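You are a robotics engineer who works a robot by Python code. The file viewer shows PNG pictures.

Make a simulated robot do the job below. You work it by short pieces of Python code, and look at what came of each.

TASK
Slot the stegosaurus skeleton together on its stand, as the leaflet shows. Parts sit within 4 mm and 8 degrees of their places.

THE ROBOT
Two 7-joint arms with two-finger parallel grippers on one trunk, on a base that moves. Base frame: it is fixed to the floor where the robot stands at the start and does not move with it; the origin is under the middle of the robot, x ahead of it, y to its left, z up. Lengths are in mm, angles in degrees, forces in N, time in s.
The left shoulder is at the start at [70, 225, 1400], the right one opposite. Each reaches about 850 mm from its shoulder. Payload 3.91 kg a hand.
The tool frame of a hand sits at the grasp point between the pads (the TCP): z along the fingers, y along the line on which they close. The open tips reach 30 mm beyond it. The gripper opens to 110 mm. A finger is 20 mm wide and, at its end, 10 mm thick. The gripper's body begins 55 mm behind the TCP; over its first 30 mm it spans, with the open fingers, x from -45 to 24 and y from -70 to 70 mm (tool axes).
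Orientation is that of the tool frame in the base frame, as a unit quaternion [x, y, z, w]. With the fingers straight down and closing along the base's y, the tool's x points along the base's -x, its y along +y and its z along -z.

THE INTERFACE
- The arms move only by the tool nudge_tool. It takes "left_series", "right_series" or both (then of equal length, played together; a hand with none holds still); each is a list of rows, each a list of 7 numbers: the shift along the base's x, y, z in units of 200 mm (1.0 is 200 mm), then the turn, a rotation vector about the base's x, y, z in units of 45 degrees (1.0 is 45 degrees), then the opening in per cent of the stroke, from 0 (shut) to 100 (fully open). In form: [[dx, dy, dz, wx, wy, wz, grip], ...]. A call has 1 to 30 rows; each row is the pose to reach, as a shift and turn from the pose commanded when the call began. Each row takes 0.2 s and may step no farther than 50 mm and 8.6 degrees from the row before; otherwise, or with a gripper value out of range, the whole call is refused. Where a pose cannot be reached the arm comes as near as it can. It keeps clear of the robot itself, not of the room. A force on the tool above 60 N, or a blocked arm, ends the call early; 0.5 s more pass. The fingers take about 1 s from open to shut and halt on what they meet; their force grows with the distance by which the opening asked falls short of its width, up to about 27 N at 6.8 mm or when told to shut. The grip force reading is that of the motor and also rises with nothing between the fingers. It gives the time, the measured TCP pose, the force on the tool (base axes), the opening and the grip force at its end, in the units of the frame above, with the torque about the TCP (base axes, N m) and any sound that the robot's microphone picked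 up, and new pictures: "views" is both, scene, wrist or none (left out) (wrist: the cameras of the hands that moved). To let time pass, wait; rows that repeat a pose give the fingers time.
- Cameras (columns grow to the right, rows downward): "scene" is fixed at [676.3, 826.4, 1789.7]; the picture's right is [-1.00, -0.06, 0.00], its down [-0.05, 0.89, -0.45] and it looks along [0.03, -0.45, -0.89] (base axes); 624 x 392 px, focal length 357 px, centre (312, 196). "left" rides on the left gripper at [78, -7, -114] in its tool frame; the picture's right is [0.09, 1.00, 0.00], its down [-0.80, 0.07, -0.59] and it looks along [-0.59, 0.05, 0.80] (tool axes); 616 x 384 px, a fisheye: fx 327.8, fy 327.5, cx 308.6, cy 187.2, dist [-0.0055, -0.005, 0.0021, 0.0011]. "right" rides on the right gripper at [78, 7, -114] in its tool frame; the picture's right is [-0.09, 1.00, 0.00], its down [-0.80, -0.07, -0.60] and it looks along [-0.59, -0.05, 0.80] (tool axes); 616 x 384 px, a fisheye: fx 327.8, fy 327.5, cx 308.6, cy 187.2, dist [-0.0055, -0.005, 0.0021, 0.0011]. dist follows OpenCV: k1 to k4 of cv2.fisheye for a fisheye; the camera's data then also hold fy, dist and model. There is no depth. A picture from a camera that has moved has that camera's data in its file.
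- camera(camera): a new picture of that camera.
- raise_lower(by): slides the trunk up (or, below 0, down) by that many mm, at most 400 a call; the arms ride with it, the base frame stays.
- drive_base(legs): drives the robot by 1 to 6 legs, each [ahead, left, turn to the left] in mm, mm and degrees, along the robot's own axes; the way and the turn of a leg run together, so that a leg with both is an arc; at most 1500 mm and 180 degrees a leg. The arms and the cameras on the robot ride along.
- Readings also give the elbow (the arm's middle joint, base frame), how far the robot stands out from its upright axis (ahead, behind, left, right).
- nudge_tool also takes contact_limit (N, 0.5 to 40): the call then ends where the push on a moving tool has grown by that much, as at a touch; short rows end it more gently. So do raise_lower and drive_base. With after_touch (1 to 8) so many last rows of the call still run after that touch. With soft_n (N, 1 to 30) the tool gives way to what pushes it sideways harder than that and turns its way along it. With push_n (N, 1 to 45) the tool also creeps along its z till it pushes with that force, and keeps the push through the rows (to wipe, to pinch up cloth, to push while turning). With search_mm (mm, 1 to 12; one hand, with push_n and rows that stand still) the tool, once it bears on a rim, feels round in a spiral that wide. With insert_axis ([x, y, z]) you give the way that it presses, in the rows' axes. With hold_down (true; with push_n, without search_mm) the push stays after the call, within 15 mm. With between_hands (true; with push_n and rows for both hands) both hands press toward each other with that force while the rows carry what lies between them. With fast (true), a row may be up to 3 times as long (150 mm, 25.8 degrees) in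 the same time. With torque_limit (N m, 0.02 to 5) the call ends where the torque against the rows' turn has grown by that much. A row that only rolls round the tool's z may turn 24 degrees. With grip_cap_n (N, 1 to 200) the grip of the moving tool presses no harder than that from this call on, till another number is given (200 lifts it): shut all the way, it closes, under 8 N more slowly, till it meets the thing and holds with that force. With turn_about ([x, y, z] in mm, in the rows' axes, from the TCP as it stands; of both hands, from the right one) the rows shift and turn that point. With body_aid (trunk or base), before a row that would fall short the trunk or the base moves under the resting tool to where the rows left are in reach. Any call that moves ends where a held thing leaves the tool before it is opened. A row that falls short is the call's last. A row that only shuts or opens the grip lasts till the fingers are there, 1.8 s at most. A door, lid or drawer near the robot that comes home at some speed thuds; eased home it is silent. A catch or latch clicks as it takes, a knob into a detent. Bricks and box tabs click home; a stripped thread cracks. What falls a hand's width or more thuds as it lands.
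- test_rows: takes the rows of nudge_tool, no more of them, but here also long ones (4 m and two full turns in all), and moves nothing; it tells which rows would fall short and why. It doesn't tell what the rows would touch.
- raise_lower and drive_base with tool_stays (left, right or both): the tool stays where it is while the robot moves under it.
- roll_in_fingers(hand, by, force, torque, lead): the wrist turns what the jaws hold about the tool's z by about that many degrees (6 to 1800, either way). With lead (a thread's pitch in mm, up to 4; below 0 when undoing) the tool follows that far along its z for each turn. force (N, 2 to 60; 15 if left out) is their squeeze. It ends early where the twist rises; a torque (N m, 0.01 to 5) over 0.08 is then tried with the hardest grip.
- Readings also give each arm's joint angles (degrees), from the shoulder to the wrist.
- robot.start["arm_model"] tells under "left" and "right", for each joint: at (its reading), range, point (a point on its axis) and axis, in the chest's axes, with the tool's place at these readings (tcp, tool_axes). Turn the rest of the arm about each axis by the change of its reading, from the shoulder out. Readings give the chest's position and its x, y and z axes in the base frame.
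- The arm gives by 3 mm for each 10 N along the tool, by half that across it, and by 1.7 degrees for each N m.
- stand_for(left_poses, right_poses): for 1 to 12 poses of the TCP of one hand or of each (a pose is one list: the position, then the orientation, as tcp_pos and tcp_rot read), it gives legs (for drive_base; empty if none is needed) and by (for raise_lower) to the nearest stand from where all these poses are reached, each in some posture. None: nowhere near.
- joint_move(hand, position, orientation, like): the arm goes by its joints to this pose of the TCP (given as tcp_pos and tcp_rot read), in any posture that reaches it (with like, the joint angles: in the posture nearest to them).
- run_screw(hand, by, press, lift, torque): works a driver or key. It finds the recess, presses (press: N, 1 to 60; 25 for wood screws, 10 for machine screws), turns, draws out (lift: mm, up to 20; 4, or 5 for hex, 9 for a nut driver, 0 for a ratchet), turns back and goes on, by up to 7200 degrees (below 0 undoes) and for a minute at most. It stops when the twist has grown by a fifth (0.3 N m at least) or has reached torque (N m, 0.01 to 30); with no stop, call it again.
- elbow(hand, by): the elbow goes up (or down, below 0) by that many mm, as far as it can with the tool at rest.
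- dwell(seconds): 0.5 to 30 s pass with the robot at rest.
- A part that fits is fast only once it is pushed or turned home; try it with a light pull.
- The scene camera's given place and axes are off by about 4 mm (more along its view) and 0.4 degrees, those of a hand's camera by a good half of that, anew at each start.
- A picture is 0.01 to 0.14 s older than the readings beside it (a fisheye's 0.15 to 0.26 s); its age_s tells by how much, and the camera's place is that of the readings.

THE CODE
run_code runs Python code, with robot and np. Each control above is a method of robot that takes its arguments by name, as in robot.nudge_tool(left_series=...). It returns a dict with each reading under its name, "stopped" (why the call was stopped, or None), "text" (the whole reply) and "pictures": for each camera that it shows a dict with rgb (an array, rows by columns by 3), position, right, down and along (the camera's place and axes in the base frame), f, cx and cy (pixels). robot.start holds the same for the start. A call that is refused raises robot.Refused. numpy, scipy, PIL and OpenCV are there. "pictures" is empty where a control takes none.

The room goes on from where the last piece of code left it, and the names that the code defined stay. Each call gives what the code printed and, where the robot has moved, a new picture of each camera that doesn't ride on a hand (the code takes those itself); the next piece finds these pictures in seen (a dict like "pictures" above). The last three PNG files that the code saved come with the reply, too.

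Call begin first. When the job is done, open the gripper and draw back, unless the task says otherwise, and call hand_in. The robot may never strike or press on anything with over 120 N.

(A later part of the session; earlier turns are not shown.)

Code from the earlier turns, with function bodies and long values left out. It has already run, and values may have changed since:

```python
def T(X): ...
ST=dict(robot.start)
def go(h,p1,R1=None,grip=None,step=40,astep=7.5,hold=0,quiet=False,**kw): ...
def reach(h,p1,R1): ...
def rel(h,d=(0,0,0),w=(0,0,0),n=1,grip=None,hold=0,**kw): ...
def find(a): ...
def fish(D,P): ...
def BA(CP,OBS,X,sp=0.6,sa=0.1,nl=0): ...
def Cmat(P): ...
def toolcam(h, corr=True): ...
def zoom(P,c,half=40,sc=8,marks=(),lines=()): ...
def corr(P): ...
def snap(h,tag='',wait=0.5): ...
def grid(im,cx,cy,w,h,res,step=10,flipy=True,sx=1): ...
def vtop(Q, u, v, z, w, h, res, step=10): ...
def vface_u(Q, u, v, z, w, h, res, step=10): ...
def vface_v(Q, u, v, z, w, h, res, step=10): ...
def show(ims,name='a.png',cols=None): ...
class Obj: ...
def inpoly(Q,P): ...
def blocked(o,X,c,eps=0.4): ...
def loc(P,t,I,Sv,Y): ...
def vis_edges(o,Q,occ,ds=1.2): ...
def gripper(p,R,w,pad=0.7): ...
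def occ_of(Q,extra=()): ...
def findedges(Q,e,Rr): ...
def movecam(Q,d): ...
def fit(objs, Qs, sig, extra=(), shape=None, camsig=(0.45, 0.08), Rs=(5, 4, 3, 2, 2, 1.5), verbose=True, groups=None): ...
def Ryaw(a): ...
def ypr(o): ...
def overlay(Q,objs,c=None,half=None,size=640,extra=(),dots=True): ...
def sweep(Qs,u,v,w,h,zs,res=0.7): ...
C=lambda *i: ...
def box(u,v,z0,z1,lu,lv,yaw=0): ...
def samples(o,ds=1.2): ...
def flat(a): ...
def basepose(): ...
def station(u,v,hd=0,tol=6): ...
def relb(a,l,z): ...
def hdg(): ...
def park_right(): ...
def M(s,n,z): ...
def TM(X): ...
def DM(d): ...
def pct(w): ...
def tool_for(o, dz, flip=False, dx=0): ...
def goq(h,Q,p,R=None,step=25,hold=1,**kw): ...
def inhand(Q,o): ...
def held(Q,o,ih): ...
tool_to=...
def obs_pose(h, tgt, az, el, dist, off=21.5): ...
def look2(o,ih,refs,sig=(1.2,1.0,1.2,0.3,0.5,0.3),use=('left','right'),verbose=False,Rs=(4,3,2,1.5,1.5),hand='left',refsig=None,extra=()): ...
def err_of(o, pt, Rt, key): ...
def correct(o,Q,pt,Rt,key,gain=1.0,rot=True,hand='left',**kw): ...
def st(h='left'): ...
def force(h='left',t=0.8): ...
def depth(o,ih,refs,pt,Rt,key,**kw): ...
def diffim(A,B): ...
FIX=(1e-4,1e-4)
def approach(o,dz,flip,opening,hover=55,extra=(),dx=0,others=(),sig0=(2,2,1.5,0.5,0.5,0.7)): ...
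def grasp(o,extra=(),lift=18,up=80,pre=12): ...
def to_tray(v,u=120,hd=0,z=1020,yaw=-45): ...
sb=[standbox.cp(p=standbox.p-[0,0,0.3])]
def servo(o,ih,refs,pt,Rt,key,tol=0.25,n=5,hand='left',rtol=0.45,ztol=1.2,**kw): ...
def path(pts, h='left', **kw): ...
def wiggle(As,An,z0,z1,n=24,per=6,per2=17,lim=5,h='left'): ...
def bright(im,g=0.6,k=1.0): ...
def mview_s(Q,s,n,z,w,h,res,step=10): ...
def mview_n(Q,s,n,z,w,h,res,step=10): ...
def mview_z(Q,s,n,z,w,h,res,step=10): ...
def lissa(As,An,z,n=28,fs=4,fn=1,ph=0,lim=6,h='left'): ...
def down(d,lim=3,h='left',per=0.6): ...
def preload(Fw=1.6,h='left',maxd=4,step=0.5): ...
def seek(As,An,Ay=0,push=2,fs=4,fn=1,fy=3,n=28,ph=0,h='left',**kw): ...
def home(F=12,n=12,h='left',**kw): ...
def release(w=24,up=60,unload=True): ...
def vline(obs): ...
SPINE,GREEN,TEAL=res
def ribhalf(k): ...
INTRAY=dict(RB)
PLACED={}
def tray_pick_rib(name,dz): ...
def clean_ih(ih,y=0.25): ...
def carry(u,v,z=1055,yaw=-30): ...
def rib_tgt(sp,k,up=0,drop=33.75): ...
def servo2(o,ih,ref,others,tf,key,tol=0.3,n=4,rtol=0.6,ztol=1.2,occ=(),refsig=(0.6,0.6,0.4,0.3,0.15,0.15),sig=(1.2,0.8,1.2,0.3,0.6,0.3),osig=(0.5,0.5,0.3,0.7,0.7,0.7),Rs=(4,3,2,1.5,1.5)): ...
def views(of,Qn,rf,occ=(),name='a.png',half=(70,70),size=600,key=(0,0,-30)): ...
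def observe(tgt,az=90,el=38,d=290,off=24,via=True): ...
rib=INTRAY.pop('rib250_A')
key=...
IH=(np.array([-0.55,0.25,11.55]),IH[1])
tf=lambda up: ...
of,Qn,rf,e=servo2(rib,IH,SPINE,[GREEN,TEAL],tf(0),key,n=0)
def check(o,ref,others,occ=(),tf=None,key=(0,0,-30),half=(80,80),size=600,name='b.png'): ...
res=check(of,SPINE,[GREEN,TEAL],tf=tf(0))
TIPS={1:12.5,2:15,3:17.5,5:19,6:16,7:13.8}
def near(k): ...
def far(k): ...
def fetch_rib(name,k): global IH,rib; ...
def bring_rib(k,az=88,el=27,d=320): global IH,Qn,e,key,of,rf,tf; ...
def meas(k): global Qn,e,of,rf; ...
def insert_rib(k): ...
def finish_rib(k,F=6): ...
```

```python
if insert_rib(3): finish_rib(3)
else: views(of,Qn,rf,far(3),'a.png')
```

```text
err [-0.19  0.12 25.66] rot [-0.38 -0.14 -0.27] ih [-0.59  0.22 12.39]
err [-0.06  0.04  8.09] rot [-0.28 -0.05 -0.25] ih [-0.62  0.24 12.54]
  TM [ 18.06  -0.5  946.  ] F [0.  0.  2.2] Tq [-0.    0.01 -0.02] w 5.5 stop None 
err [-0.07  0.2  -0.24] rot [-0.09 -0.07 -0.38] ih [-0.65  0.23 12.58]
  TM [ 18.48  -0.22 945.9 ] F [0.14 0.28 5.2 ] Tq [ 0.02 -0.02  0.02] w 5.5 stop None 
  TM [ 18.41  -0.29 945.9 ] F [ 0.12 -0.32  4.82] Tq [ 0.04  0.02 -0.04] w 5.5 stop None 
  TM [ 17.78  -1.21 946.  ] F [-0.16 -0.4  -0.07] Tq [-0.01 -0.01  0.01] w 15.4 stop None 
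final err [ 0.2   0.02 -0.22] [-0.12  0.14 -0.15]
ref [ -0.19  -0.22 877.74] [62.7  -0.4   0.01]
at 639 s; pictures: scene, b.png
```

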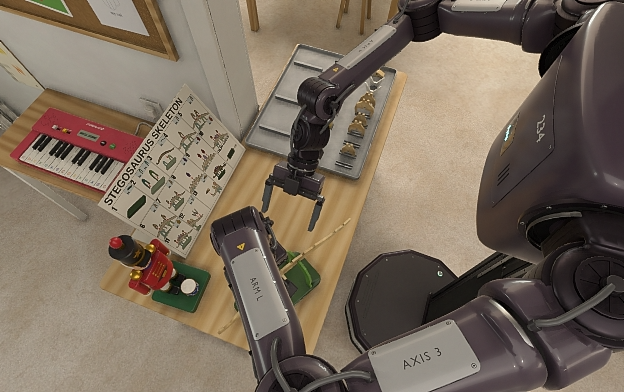

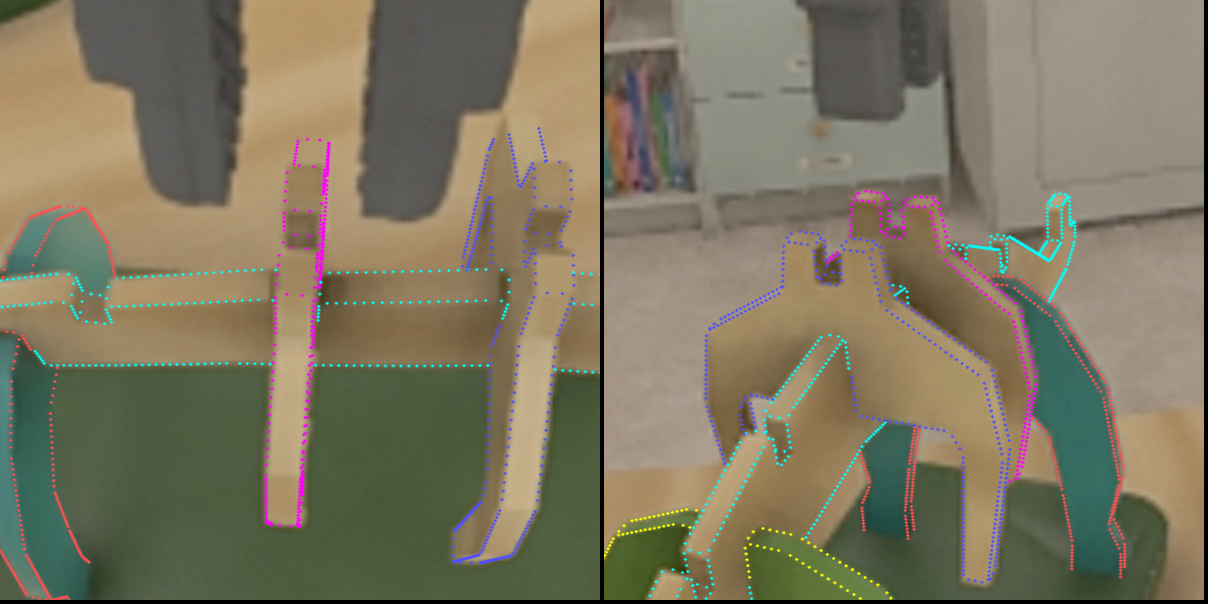

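```python
def approach(o,dz,flip,opening,hover=55,extra=(),dx=0,others=(),sig0=None):
    p,R=tool_for(o,dz,flip,dx); oc=list(extra)+list(others)
    for pp in (p+[0,0,hover],p):
        okk,t=reach('left',pp,R)
        if not okk: print('NOT IN REACH',t); return None
    go('left',p+[0,0,hover+40],R,grip=pct(opening),quiet=True)
    go('left',p+[0,0,hover],R,step=15,hold=2,quiet=True)
    Q=snap('left','pick')
    (o2,),Qn=fit([o],[Q],{o.name:[0.7,1.2,0.4,0.03,0.03,0.05]},extra=oc,camsig=FIX,Rs=(4,3,2,1.5),verbose=False)
    im=[overlay(Qn[0],[o2],extra=oc,size=450)]; print('seen off by',o.R.inv().apply(o2.p-o.p))
    r=goq('left',Q,p+[0,0,hover*0.6],R,step=10); Q=snap('left','pick')
    r=goq('left',Q,p,R,step=5,contact_limit=4)
    for i in range(4):
        Q=snap('left','pick')
        (o3,),Qn=fit([o],[Q],{o.name:[0.7,1.2,0.3,0.03,0.03,0.05]},extra=oc,camsig=FIX,Rs=(4,3,2,1.5),verbose=False)
        ih=inhand(Q,o3); print('inhand',ih[0])
        want=np.array([dx*(1 if not flip else -1),0,dz]); e=ih[0]-want-[0,0.2,0]
        if (abs(e[1])<0.6 and abs(e[0])<1.2 and abs(e[2])<1.1) or r['stopped'] or i==3: break
        rel('left',Q['Rt'].apply(e*0.6),hold=1)
    im.append(overlay(Qn[0],[o3],extra=oc,c=(308,130),half=90,size=450)); show(im,'c.png')
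    return o3,ih
if fetch_rib('rib112_B',5):
    bring_rib(5)
    if insert_rib(5): finish_rib(5)
```

```text
right T [ 566.58  331.06 1062.3 ] z [ 0.64 -0.   -0.76] y [-0.01  1.   -0.  ] F [1.06 0.64 0.2 ] w 110.1 gf 0.1 J [ 50  76 -81 123 -27 -44 107] stop None
   err 3.5 0.4
base [ 34.08 -77.47] 0.6
left T [521.42 114.22 920.4 ] z [ 0.  0. -1.] y [-0.01  1.    0.  ] F [0.95 0.3  0.2 ] w 22.1 gf 0.1 J [  72   33 -107   77  -61  -10  135] stop None
   err 3.6 0.4
seen off by [ 0.02 -1.33  0.02]
inhand [ 0.71  0.54 11.86]
closed 5.4 27.2 [-0.11 -0.12 -0.18]
lift None [0.5, -0.4, -1.5]
base [ 55.91 536.08] 0.8
left T [ 532.98  764.79 1051.6 ] z [ 0. -0. -1.] y [0.46 0.89 0.  ] F [ 0.32 -0.01  0.3 ] w 5.4 gf 27.4 J [  87   47 -104   97  -74   -4  112] stop None
   err 3.5 0.1
right T [ 536.11  614.53 1028.6 ] z [ 0.02  0.63 -0.78] y [-1.    0.03 -0.  ] F [ 0.11 -0.7   0.2 ] w 110.1 gf 0.1 J [ 65  24 -89  85 -44   0  54] stop None
   err 3.4 0.2
observer TM [-188.66   71.82 1028.6 ]
err [-1.45 -0.92  8.46] rot [-0.36  0.11 -0.01] ih [ 0.54  0.24 11.84]
err [-1.71  0.4   0.38] rot [-0.35  0.13 -0.06] ih [ 0.65  0.22 11.77]
err [-1.68  0.4   5.88] rot [-0.41  0.21 -0.04] ih [ 0.71  0.2  11.73]
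err [-1.33 -0.32 -0.18] rot [-0.42  0.17 -0.04] ih [ 0.69  0.22 11.8 ]
err [ 0.6  -0.08  1.01] rot [-0.45  0.23 -0.05] ih [ 0.75  0.2  11.62]
err [ 0.41  0.29 -1.23] rot [-0.36  0.16 -0.06] ih [ 0.65  0.22 11.64]
err [ 0.07  0.42 -0.2 ] rot [-0.4   0.17 -0.11] ih [ 0.69  0.21 11.82]
err [ 0.05  0.38 25.28] rot [-0.38  0.16 -0.06] ih [ 0.63  0.22 11.81]
err [-1.07  0.04  9.88] rot [-0.29  0.25 -0.03] ih [ 0.57  0.19 11.6 ]
  TM [-57.47   0.24 950.3 ] F [ 0.28  0.43 -0.4 ] Tq [0.07 0.03 0.01] w 5.4 stop None 
err [-0.01  0.04  0.5 ] rot [-0.49  0.28 -0.  ] ih [ 0.71  0.21 11.82]
  TM [-57.25   0.45 949.7 ] F [ 0.22 -0.92  6.3 ] Tq [ 0.06  0.02 -0.01] w 5.4 stop None 
  TM [-57.26   0.59 949.7 ] F [ 0.25 -1.46  6.99] Tq [0.1  0.   0.01] w 5.4 stop None 
  TM [-57.11   0.17 949.3 ] F [ 0.18 -0.01  0.14] Tq [-0.04  0.01 -0.01] w 15.4 stop None 
final err [ 0.    0.03 -0.06] [-0.3   0.11  0.18]
ref [ -0.38  -0.08 877.63] [62.6  -0.46 -0.06]
at 709 s; pictures: scene, c.png, a.png, b.png
```

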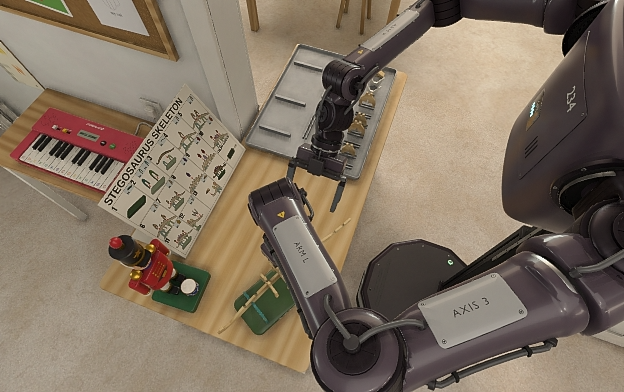

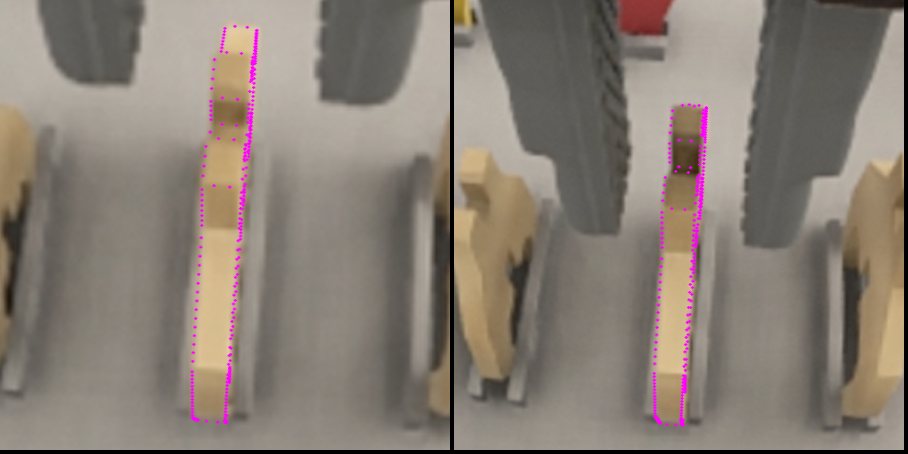

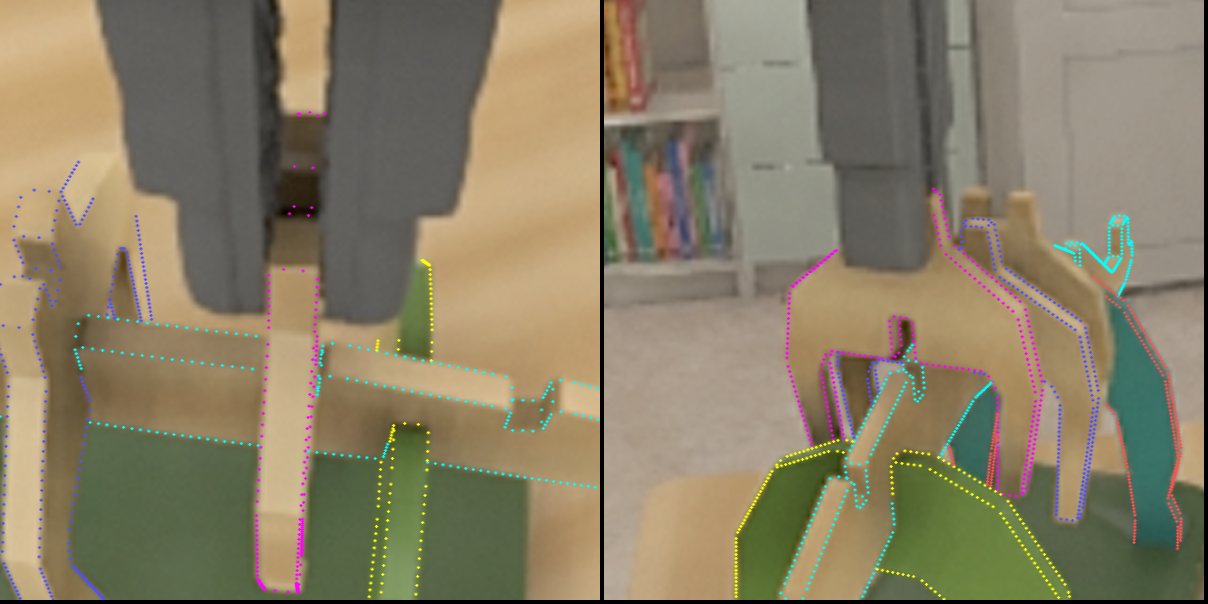

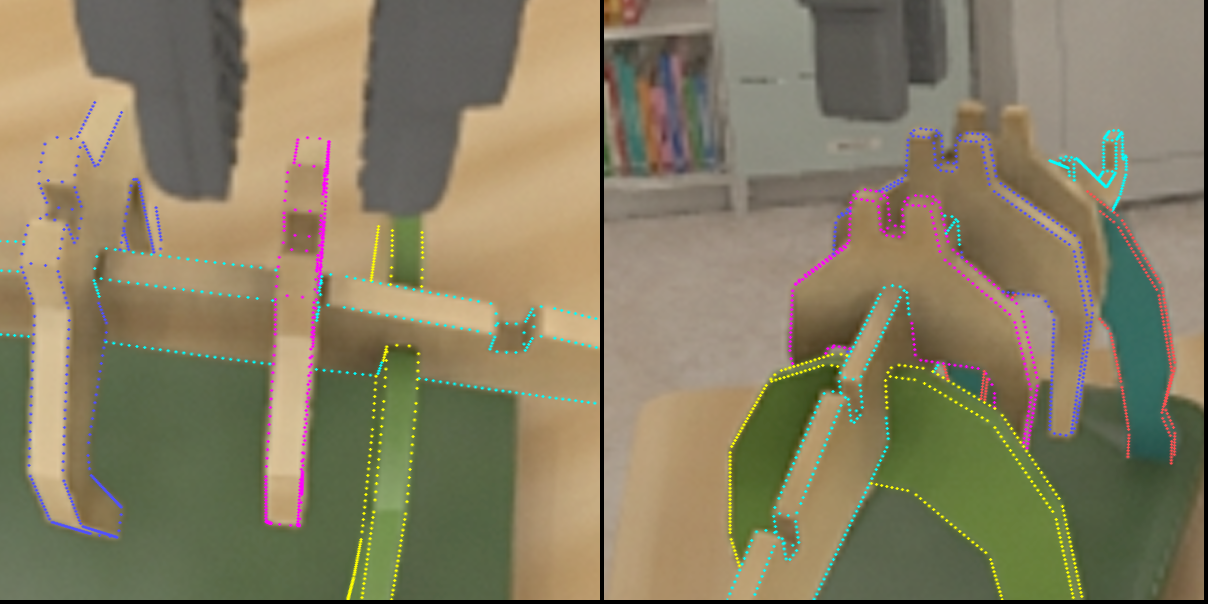

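```python
if fetch_rib('rib204_C',2):
    bring_rib(2,az=97,el=28,d=320)
    if insert_rib(2): finish_rib(2)
```

```text
right T [ 541.32  270.93 1062.4 ] z [ 0.64  0.01 -0.77] y [-0.01  1.    0.  ] F [-0.57  0.14  0.2 ] w 110.1 gf 0.0 J [ 51  75 -80 122 -29 -44 108] stop None
   err 3.5 0.2
base [37.55 19.34] 0.2
left T [520.54 200.78 916.  ] z [-0.  0. -1.] y [0. 1. 0.] F [0.8  0.46 0.3 ] w 22.3 gf 0.1 J [  70   32 -104   76  -61  -11  134] stop None
   err 4.1 0.4
seen off by [-0.53 -0.49 -0.01]
inhand [ 1.62 -1.35 15.69]
inhand [ 1.51  0.11 14.02]
inhand [ 1.31 -0.74 14.76]
inhand [ 0.61 -0.28 15.19]
closed 5.3 26.8 [0.05 0.08 0.24]
lift None [-0.3, 0.8, -0.4]
left T [519.56 200.89 980.2 ] z [-0.    0.01 -1.  ] y [-0.01  1.    0.01] F [-1.06 -0.64  0.2 ] w 5.3 gf 26.8 J [  75   36 -100   85  -70  -11  138] stop None
   err 3.5 0.0
left T [ 548.57  172.33 1051.6 ] z [-0. -0. -1.] y [ 0.51  0.86 -0.  ] F [-0.1  -0.35 -0.3 ] w 5.3 gf 27.4 J [  88   31 -106   86  -73    0  114] stop None
   err 4.0 0.5
base [107.83 627.66] -0.6
left T [ 585.26  858.9  1056.2 ] z [ 0.    0.01 -1.  ] y [0.46 0.89 0.01] F [-0.59 -0.81 -0.5 ] w 5.3 gf 27.3 J [  88   49 -106   99  -74   -4  113] stop None
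   err 6.0 0.4
left T [ 584.64  865.62 1011.  ] z [ 0. -0. -1.] y [ 0.46  0.89 -0.  ] F [ 0.18 -0.57 -0.4 ] w 5.3 gf 27.4 J [  84   48 -108   95  -67   -6  110] stop None
   err 3.2 0.2
left T [585.05 867.32 975.4 ] z [ 0. -0. -1.] y [0.46 0.89 0.  ] F [-0.7  -0.43  1.  ] w 5.3 gf 26.6 J [  80   46 -109   90  -63   -8  107] stop None
   err 3.6 0.2
observer TM [ -62.97   92.49 1017.3 ]
err [ 1.98 -0.47  4.49] rot [-0.38  0.03  0.02] ih [-0.59  0.22 16.3 ]
err [-0.72 -0.12  1.34] rot [-0.42  0.1   0.04] ih [-0.58  0.22 16.32]
err [-0.65 -0.12  6.79] rot [-0.39  0.2   0.09] ih [-0.58  0.21 16.34]
err [0.04 1.26 0.66] rot [-0.36  0.15  0.03] ih [-0.58  0.22 16.32]
err [-0.09  0.65  0.7 ] rot [-0.3   0.18  0.04] ih [-0.53  0.19 16.23]
err [ 0.41 -0.54  0.56] rot [-0.4   0.23  0.05] ih [-0.57  0.18 16.31]
err [-0.37 -1.07  0.45] rot [-0.39  0.26  0.05] ih [-0.55  0.16 16.32]
err [-0.29 -1.05 26.03] rot [-0.38  0.28  0.06] ih [-0.53  0.16 16.28]
err [-0.28 -0.16  8.5 ] rot [-0.09  0.29 -0.06] ih [-0.65  0.18 16.51]
  TM [ 56.39  -0.87 938.7 ] F [ 0.36 -0.35  1.2 ] Tq [-0.01  0.02  0.  ] w 5.3 stop None 
err [ 0.12  0.22 -0.31] rot [-0.18  0.34  0.02] ih [-0.67  0.22 16.49]
  TM [ 56.53  -0.72 938.6 ] F [ 0.14 -0.28  6.  ] Tq [ 0.06  0.   -0.02] w 5.3 stop None 
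  TM [ 56.38  -0.58 938.6 ] F [ 0.04 -0.98  7.33] Tq [ 0.06 -0.01 -0.02] w 5.3 stop None 
  TM [ 56.53  -1.29 938.7 ] F [ 0.32  0.14 -0.1 ] Tq [ 0.   -0.01  0.01] w 15.1 stop None 
final err [ 0.41 -0.46 -0.55] [-0.12  0.29  0.18]
ref [ -0.38  -0.14 877.71] [62.69 -0.46  0.01]
at 779 s; pictures: scene, c.png, a.png, b.png
```

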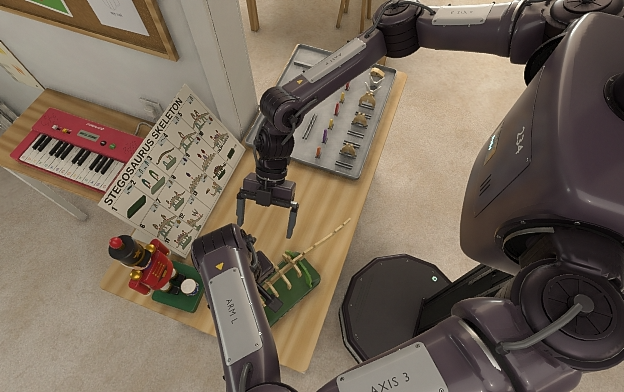

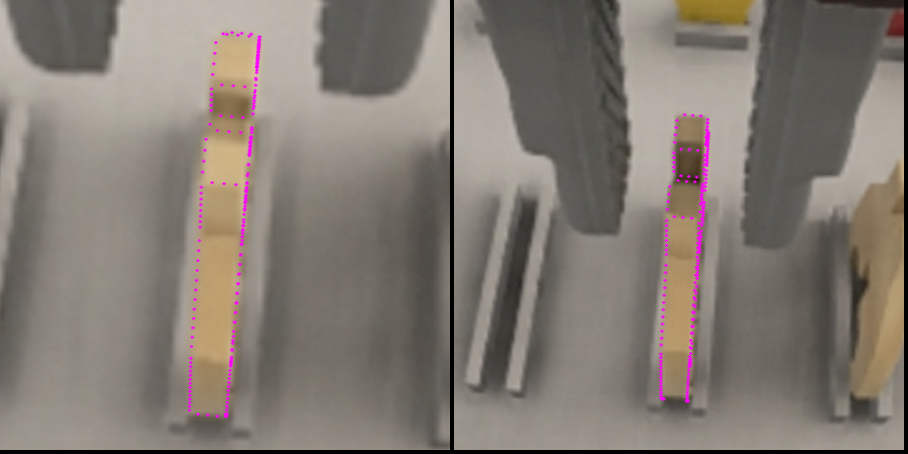

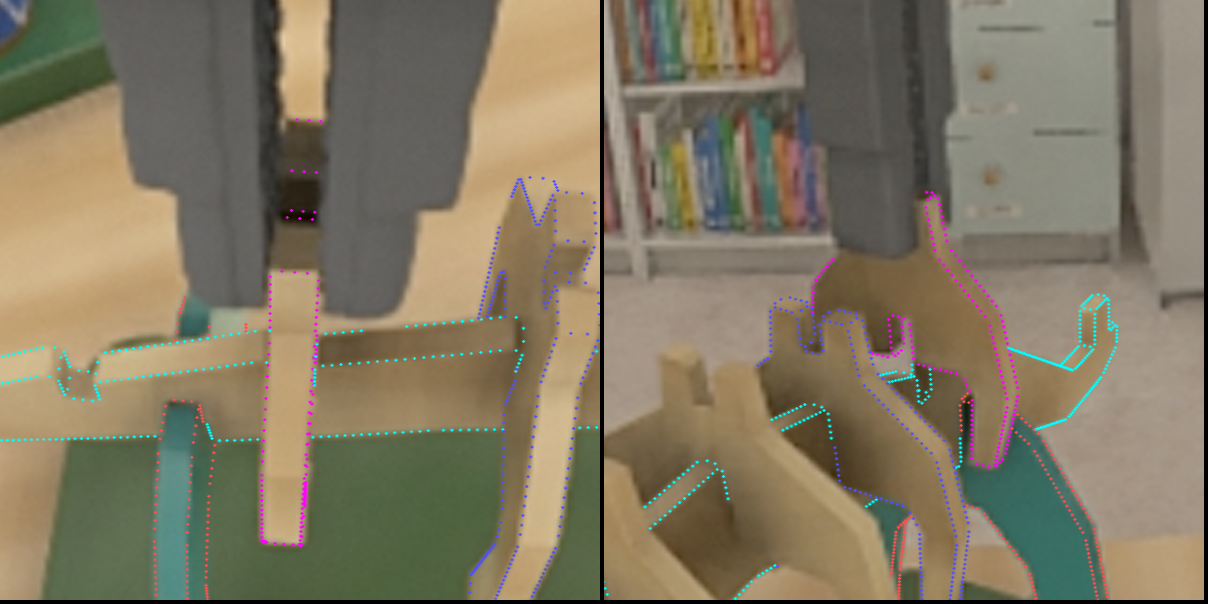

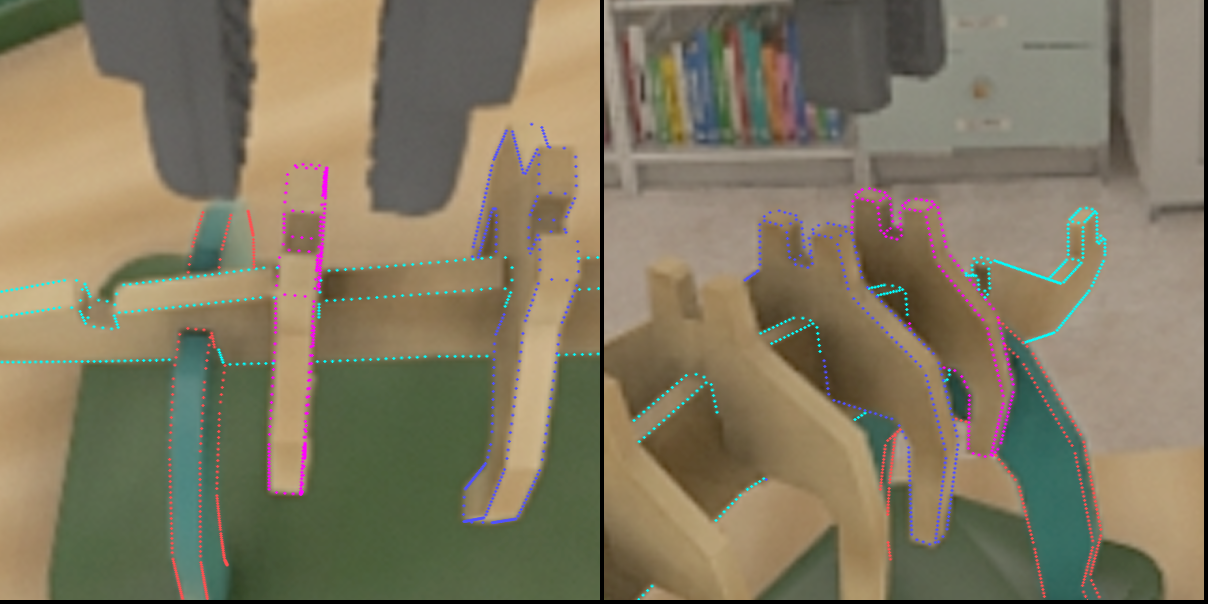

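```python
if fetch_rib('rib66_C',6):
    bring_rib(6,az=88,el=27,d=320)
```

```text
right T [ 578.81  344.93 1060.4 ] z [ 0.64 -0.01 -0.77] y [0.02 1.   0.  ] F [ 0.38 -0.2   0.3 ] w 110.1 gf 0.0 J [ 50  77 -80 123 -27 -43 107] stop None
   err 5.9 0.3
left T [ 581.07  864.29 1041.4 ] z [ 0. -0. -1.] y [0.46 0.89 0.  ] F [ 0.35 -0.1  -0.2 ] w 15.1 gf 0.0 J [  86   50 -106   98  -72   -5  112] stop None
   err 3.6 0.2
left T [ 624.39  817.67 1042.1 ] z [ 0.  0. -1.] y [0.34 0.94 0.  ] F [ 0.93 -0.97  0.1 ] w 15.1 gf 0.0 J [  85   38 -103   87  -73   -3  119] stop None
   err 3.5 0.1
base [  33.05 -121.57] 0.0
seen off by [-0.51 -0.78 -0.12]
inhand [ 1.03 -0.5  12.2 ]
inhand [ 1.08 -0.52 14.01]
inhand [ 0.1   0.97 14.19]
inhand [ 0.52 -0.91 14.07]
closed 5.1 26.9 [-0.49 -0.42  0.22]
lift None [-0.5, 0.0, -0.7]
base [ 34.72 496.17] 0.8
observer TM [-230.3    70.25 1021.5 ]
err [ 2.26 -0.77  8.02] rot [-0.46  0.21 -0.26] ih [-0.27  0.21 14.28]
err [-0.66  0.24  0.4 ] rot [-0.42  0.2  -0.24] ih [-0.34  0.22 14.33]
err [-0.59  0.27  5.81] rot [-0.45  0.25 -0.3 ] ih [-0.38  0.19 14.39]
err [-0.38 -0.08  1.17] rot [-0.35  0.24 -0.28] ih [-0.46  0.21 14.5 ]
err [0.02 0.02 0.04] rot [-0.37  0.26 -0.25] ih [-0.49  0.23 14.58]
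at 828 s; pictures: scene, c.png, a.png
```

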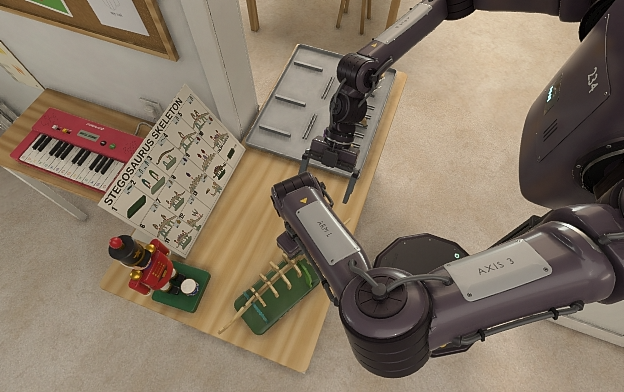

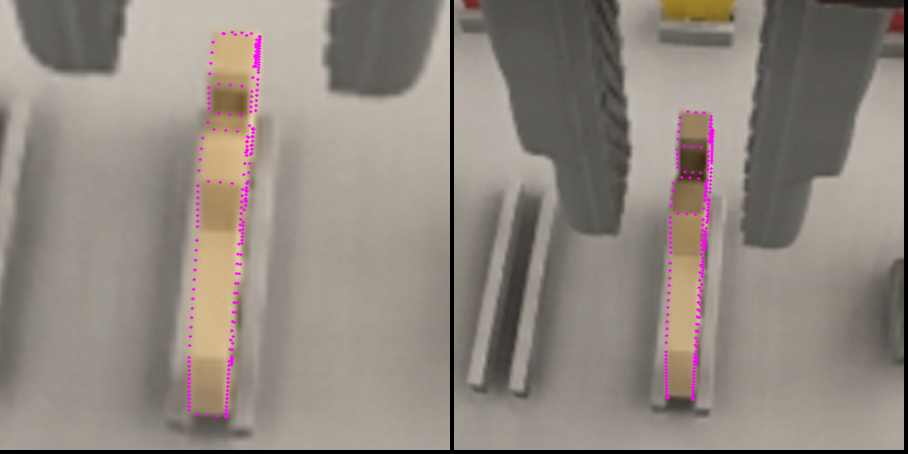

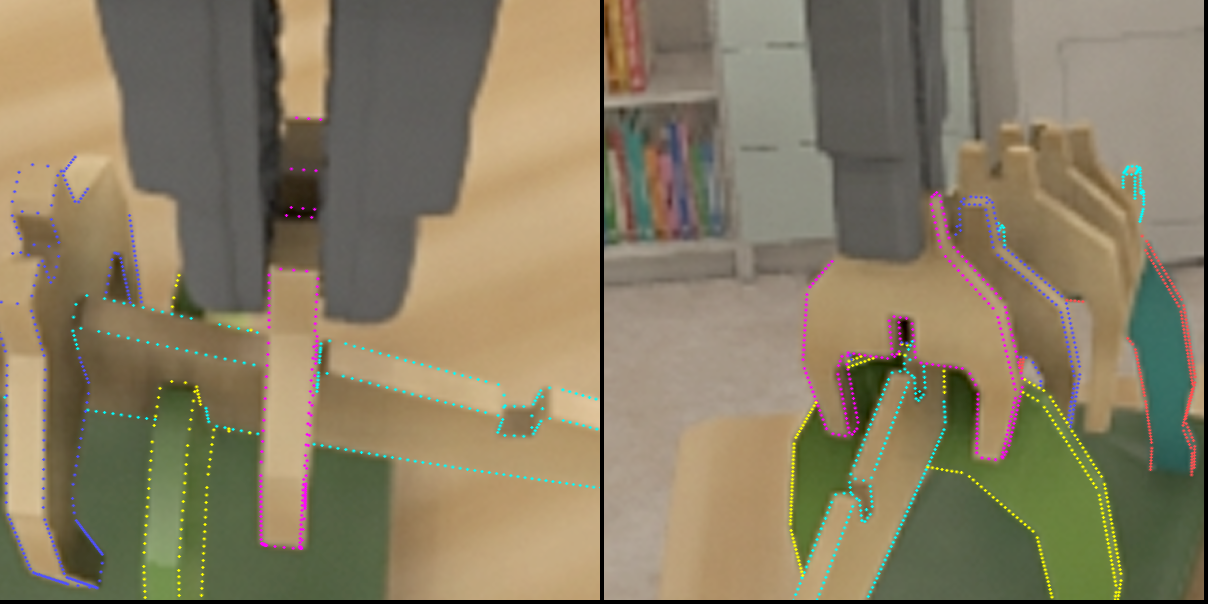

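```python
def mk_meas(o,ref,others,occ,tf0,key,refsig=(0.8,0.6,0.8,0.3,0.7,0.15),**kw):
    def m():
        global of,Qn,rf,e
        of,Qn,rf,e=servo2(o,IH,ref,others,tf0,key,n=0,occ=occ,refsig=refsig,**kw)
        sag=(tf0(rf[0])[0]-tf0(ref)[0]); print('      ref moved',DM(sag),'pitch',round(ypr(rf[0])[1],2),'F',DM(ST['left_mean force']))
        return e,DM(sag)
    return m
def soft_insert(m,crit,maxit=16,tol=0.4,over=1.1,done=0.5):
    # crit: list of (height, free axes that must be aligned to pass it), falling
    e,sag=m(); blocked_n=0; last=None
    for it in range(maxit):
        if e[2]<done: return True
        nxt=[c for c in crit if c[0]<e[2]+0.7]; c,ax=nxt[0] if nxt else (0,'')
        if ax=='' :
            down(max(0.6,e[2]-(0.8 if e[2]>2.5 else -0.2)),lim=1.8,per=0.5)
        elif e[2]>c+2.6: down(e[2]-c-1.4,lim=1.8,per=0.6)
        elif last==c and e[2]<c+0.8:
            # resting on the rim: slide across at this height
            blocked_n+=1
            if blocked_n>4: return False
            F=ST['left_mean force'][2]; dz=-0.5 if (sag[2]>-0.5 and F<1.0) else 0
            A=0.8+0.1*blocked_n; As=A*('s' in ax); An=A*('n' in ax); cs=-0.5*e[0]*('s' in ax); cn=-0.5*e[1]*('n' in ax); n=16
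            fs,fn=(2,1) if len(ax)==2 else (2,2)
            path([(cs+As*np.sin(2*np.pi*fs*i/n),cn+An*np.sin(2*np.pi*fn*i/n),dz) for i in range(1,n+1)]+[(cs,cn,dz)],contact_limit=3)
            print('   slide')
        else:
            cs=-0.6*e[0]*('s' in ax)*(abs(e[0])>tol); cn=-0.6*e[1]*('n' in ax)*(abs(e[1])>tol)
            if cs or cn: path([(cs/2,cn/2,0),(cs,cn,0),(cs,cn,0)])
            down(e[2]-c+over,lim=1.8,per=0.4); last=c
        e,sag=m()
        if sag[2]<-3: print('TIPPED'); return False
    return e[2]<done
CR=[(22.5,'sn'),(13,'n'),(9.5,'s')]
k=6; m=mk_meas(rib,SPINE,[GREEN,TEAL]+near(k),far(k),tf(0),key)
okk=soft_insert(m,CR); print(okk)
views(of,Qn,rf,far(k),'a.png')
```

```text
err [ 0.05  0.02 25.52] rot [-0.41  0.3  -0.26] ih [-0.52  0.23 14.66]
      ref moved [0.05 0.43 0.32] pitch -0.36 F [-0.18  0.06  0.1 ]
err [-0.67 -0.14 23.6 ] rot [-0.35  0.26 -0.36] ih [-0.43  0.19 14.45]
      ref moved [0.09 0.71 0.27] pitch -0.36 F [ 0.09 -0.2  -0.37]
err [ 0.12  0.22 21.48] rot [-0.38  0.31 -0.27] ih [-0.46  0.21 14.53]
      ref moved [0.07 0.57 0.51] pitch -0.37 F [-0.22  0.2   0.06]
err [-0.98  0.12 14.59] rot [-0.38  0.33 -0.27] ih [-0.36  0.19 14.37]
      ref moved [0.26 0.69 0.13] pitch -0.39 F [-0.23 -0.19  0.17]
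err [-0.1   0.32 11.69] rot [-0.35  0.29 -0.32] ih [-0.42  0.18 14.43]
      ref moved [-0.    0.55  0.07] pitch -0.43 F [ 0.14 -0.18  0.59]
err [-0.14 -0.19  8.05] rot [-0.52  0.31 -0.34] ih [-0.41  0.15 14.5 ]
      ref moved [-0.37  0.58  0.55] pitch -0.43 F [ 0.09 -0.29 -0.11]
err [-0.07  0.22  1.29] rot [-0.41  0.34 -0.3 ] ih [-0.51  0.19 14.62]
      ref moved [0.02 0.64 0.25] pitch -0.41 F [0.18 0.09 0.05]
err [0.17 0.26 0.01] rot [-0.33  0.32 -0.33] ih [-0.48  0.19 14.58]
      ref moved [0.08 0.62 0.32] pitch -0.39 F [-0.1  -0.16  0.25]
True
at 848 s; pictures: scene, a.png
```

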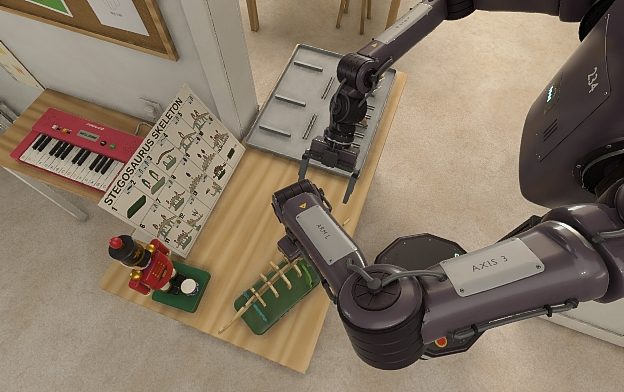

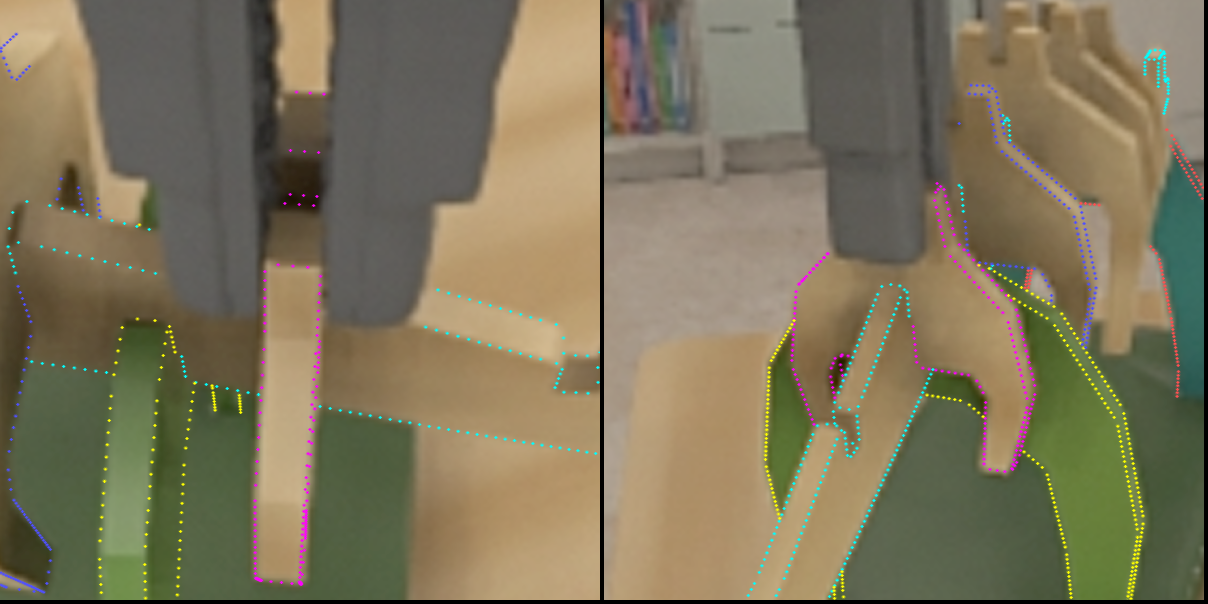

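```python
for i in range(3):
    rel('left',(0,0,-0.6),n=2,hold=1); force(); e,sag=m()
    if sag[2]<-0.5 or ST['left_mean force'][2]>3.5: break
rel('left',(0,0,0.6*(i+1)-0.2),n=2,hold=1); e,sag=m()
finish_rib(6,F=0)
```

```text
err [0.16 0.27 0.05] rot [-0.36  0.32 -0.31] ih [-0.49  0.19 14.58]
      ref moved [0.08 0.6  0.27] pitch -0.39 F [-0.54 -0.26  0.18]
err [0.16 0.24 0.04] rot [-0.32  0.28 -0.36] ih [-0.43  0.19 14.49]
      ref moved [0.15 0.64 0.22] pitch -0.42 F [ 0.06 -0.52  2.68]
err [0.06 0.25 0.12] rot [-0.28 -0.71 -0.41] ih [-0.46  0.17 14.51]
      ref moved [-0.65  0.66 -0.44] pitch -1.45 F [-0.22 -0.7   2.87]
err [0.12 0.23 0.15] rot [-0.36  0.31 -0.38] ih [-0.4   0.17 14.42]
      ref moved [-0.01  0.66  0.25] pitch -0.43 F [-0.24 -0.44  1.12]
  TM [-93.74  -0.31 943.1 ] F [ 0.18 -0.25 -0.46] Tq [-0.01  0.01  0.01] w 15.4 stop None 
final err [ 0.32  0.16 -0.22] [ 0.06 -0.04  0.08]
ref [ -0.34  -0.26 877.7 ] [62.74 -0.41 -0.01]
at 861 s; pictures: scene, b.png
```

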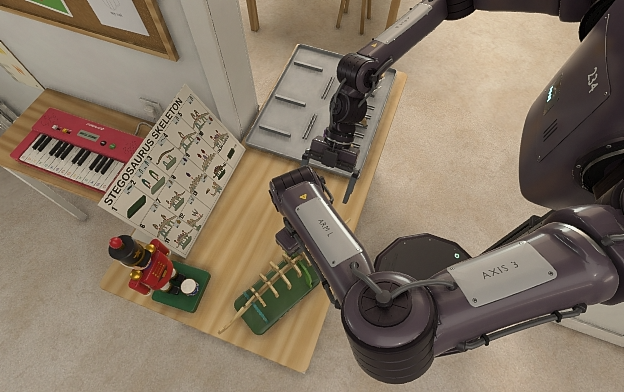

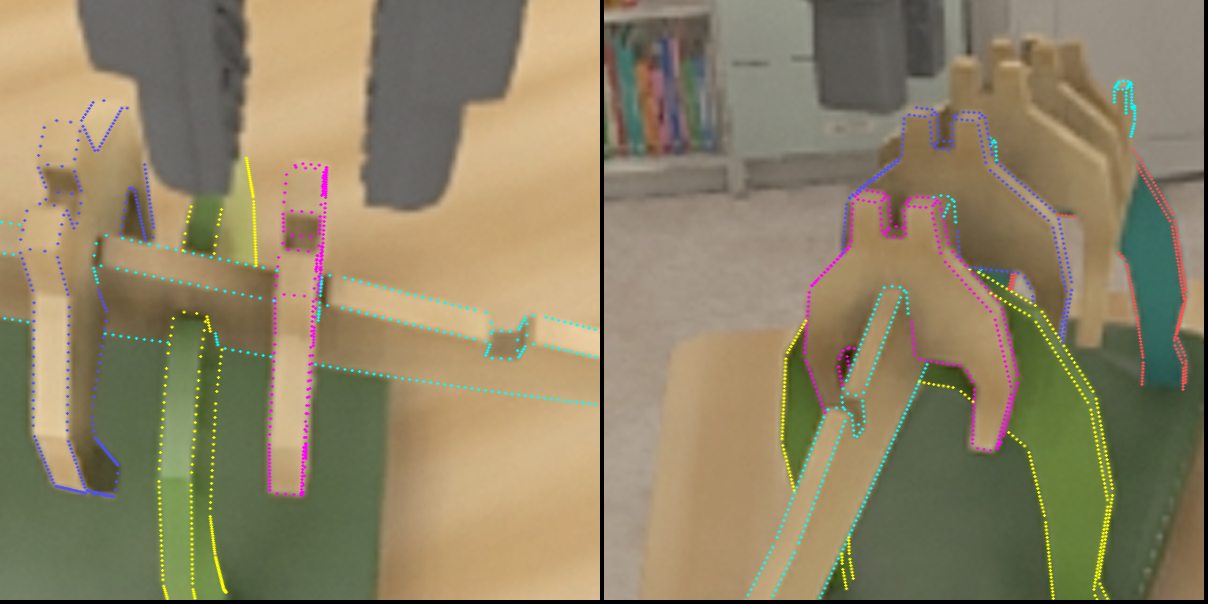

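```python
if fetch_rib('rib296_D',1):
    k=1; bring_rib(k,az=102,el=28,d=320)
    m=mk_meas(rib,SPINE,[GREEN,TEAL]+near(k),far(k),tf(0),key)
    okk=soft_insert(m,CR); print(okk)
    if okk: finish_rib(k,F=0)
```

```text
left T [ 512.73  729.26 1038.8 ] z [ 0.  0. -1.] y [0.46 0.89 0.  ] F [ 0.28 -0.23  0.1 ] w 15.4 gf 0.1 J [  88   45 -110   94  -69   -3  111] stop None
   err 3.7 0.0
left T [ 544.03  706.12 1039.4 ] z [-0.  0. -1.] y [ 0.34  0.94 -0.  ] F [-0.15  0.16 -0.5 ] w 15.4 gf 0.1 J [  87   38 -108   86  -70   -1  118] stop None
   err 3.5 0.2
base [ 36.44 105.3 ] 0.1
left T [519.34 295.09 866.  ] z [ 0.01 -0.   -1.  ] y [-0.01  1.   -0.  ] F [ 1.09  0.86 -0.3 ] w 22.5 gf 0.0 J [  66   29 -109   68  -53   -9  131] stop None
   err 3.2 0.5
seen off by [-0.4   0.33 -0.05]
inhand [ 0.99  0.62 18.84]
inhand [ 0.5  -0.33 17.73]
closed 5.7 27.1 [ 0.4   0.25 -0.13]
lift None [-0.8, -0.5, -0.8]
left T [ 547.79  252.84 1058.2 ] z [-0.  0. -1.] y [ 0.5   0.87 -0.  ] F [0.9  0.49 0.1 ] w 5.7 gf 27.2 J [  90   30 -108   86  -72    1  116] stop None
   err 5.0 0.1
base [111.96 663.83] 0.1
left T [ 600.49  901.14 1054.7 ] z [ 0.   -0.01 -1.  ] y [ 0.46  0.89 -0.01] F [ 0.79 -0.17 -0.3 ] w 5.7 gf 26.9 J [  90   47 -109   95  -71   -1  110] stop None
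   err 3.2 0.4
observer TM [-18.4  102.27 999.9 ]
err [1.86 1.34 6.72] rot [ 0.18  0.38 -0.02] ih [-0.17  0.27 18.26]
err [-1.23  1.07  1.29] rot [ 0.2   0.36 -0.11] ih [-0.14  0.27 18.19]
err [-1.15  1.01  6.65] rot [0.27 0.42 0.02] ih [-0.24  0.28 18.3 ]
err [0.29 0.98 0.79] rot [0.29 0.37 0.02] ih [-0.31  0.31 18.5 ]
err [-0.49  0.61 -0.37] rot [ 0.26  0.46 -0.01] ih [-0.35  0.28 18.55]
err [-0.41  0.62 -0.32] rot [ 0.3   0.44 -0.01] ih [-0.32  0.28 18.49]
err [-0.51 -0.02 -0.49] rot [0.28 0.44 0.02] ih [-0.39  0.3  18.61]
err [-0.57  0.02 25.09] rot [0.31 0.45 0.02] ih [-0.34  0.3  18.54]
      ref moved [0.29 0.02 0.22] pitch -0.45 F [-0.08 -0.18 -0.22]
err [ 0.18 -1.27 21.59] rot [0.28 0.44 0.03] ih [-0.35  0.32 18.56]
      ref moved [0.23 0.02 0.16] pitch -0.47 F [0.17 0.27 0.  ]
err [ 0.16 -0.02 14.95] rot [0.19 0.46 0.14] ih [-0.28  0.28 18.42]
      ref moved [0.15 0.4  0.16] pitch -0.46 F [ 0.19 -0.2  -0.3 ]
err [-0.36  0.08 10.53] rot [0.28 0.47 0.18] ih [-0.35  0.28 18.52]
      ref moved [0.03 0.45 0.14] pitch -0.46 F [ 0.11  0.06 -0.05]
err [ 0.15 -0.04  8.32] rot [0.22 0.45 0.03] ih [-0.29  0.27 18.42]
      ref moved [0.04 0.14 0.19] pitch -0.49 F [ 0.13 -0.51 -0.33]
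err [ 0.2  -0.24  1.59] rot [0.24 0.5  0.05] ih [-0.33  0.3  18.51]
      ref moved [0.25 0.06 0.13] pitch -0.48 F [ 0.19 -0.02  0.2 ]
err [ 0.41 -0.43  0.17] rot [0.18 0.48 0.04] ih [-0.29  0.31 18.43]
      ref moved [ 0.29 -0.02  0.11] pitch -0.5 F [0.13 0.38 0.71]
True
  TM [ 94.78  -0.45 924.9 ] F [-0.01  0.08  0.38] Tq [ 0.02  0.01 -0.01] w 15.5 stop None 
final err [ 0.5  -0.37 -0.12] [-0.25 -0.11 -0.36]
ref [ -0.23  -0.24 877.68] [62.68 -0.49  0.09]
at 933 s; pictures: scene, c.png, a.png, b.png
```

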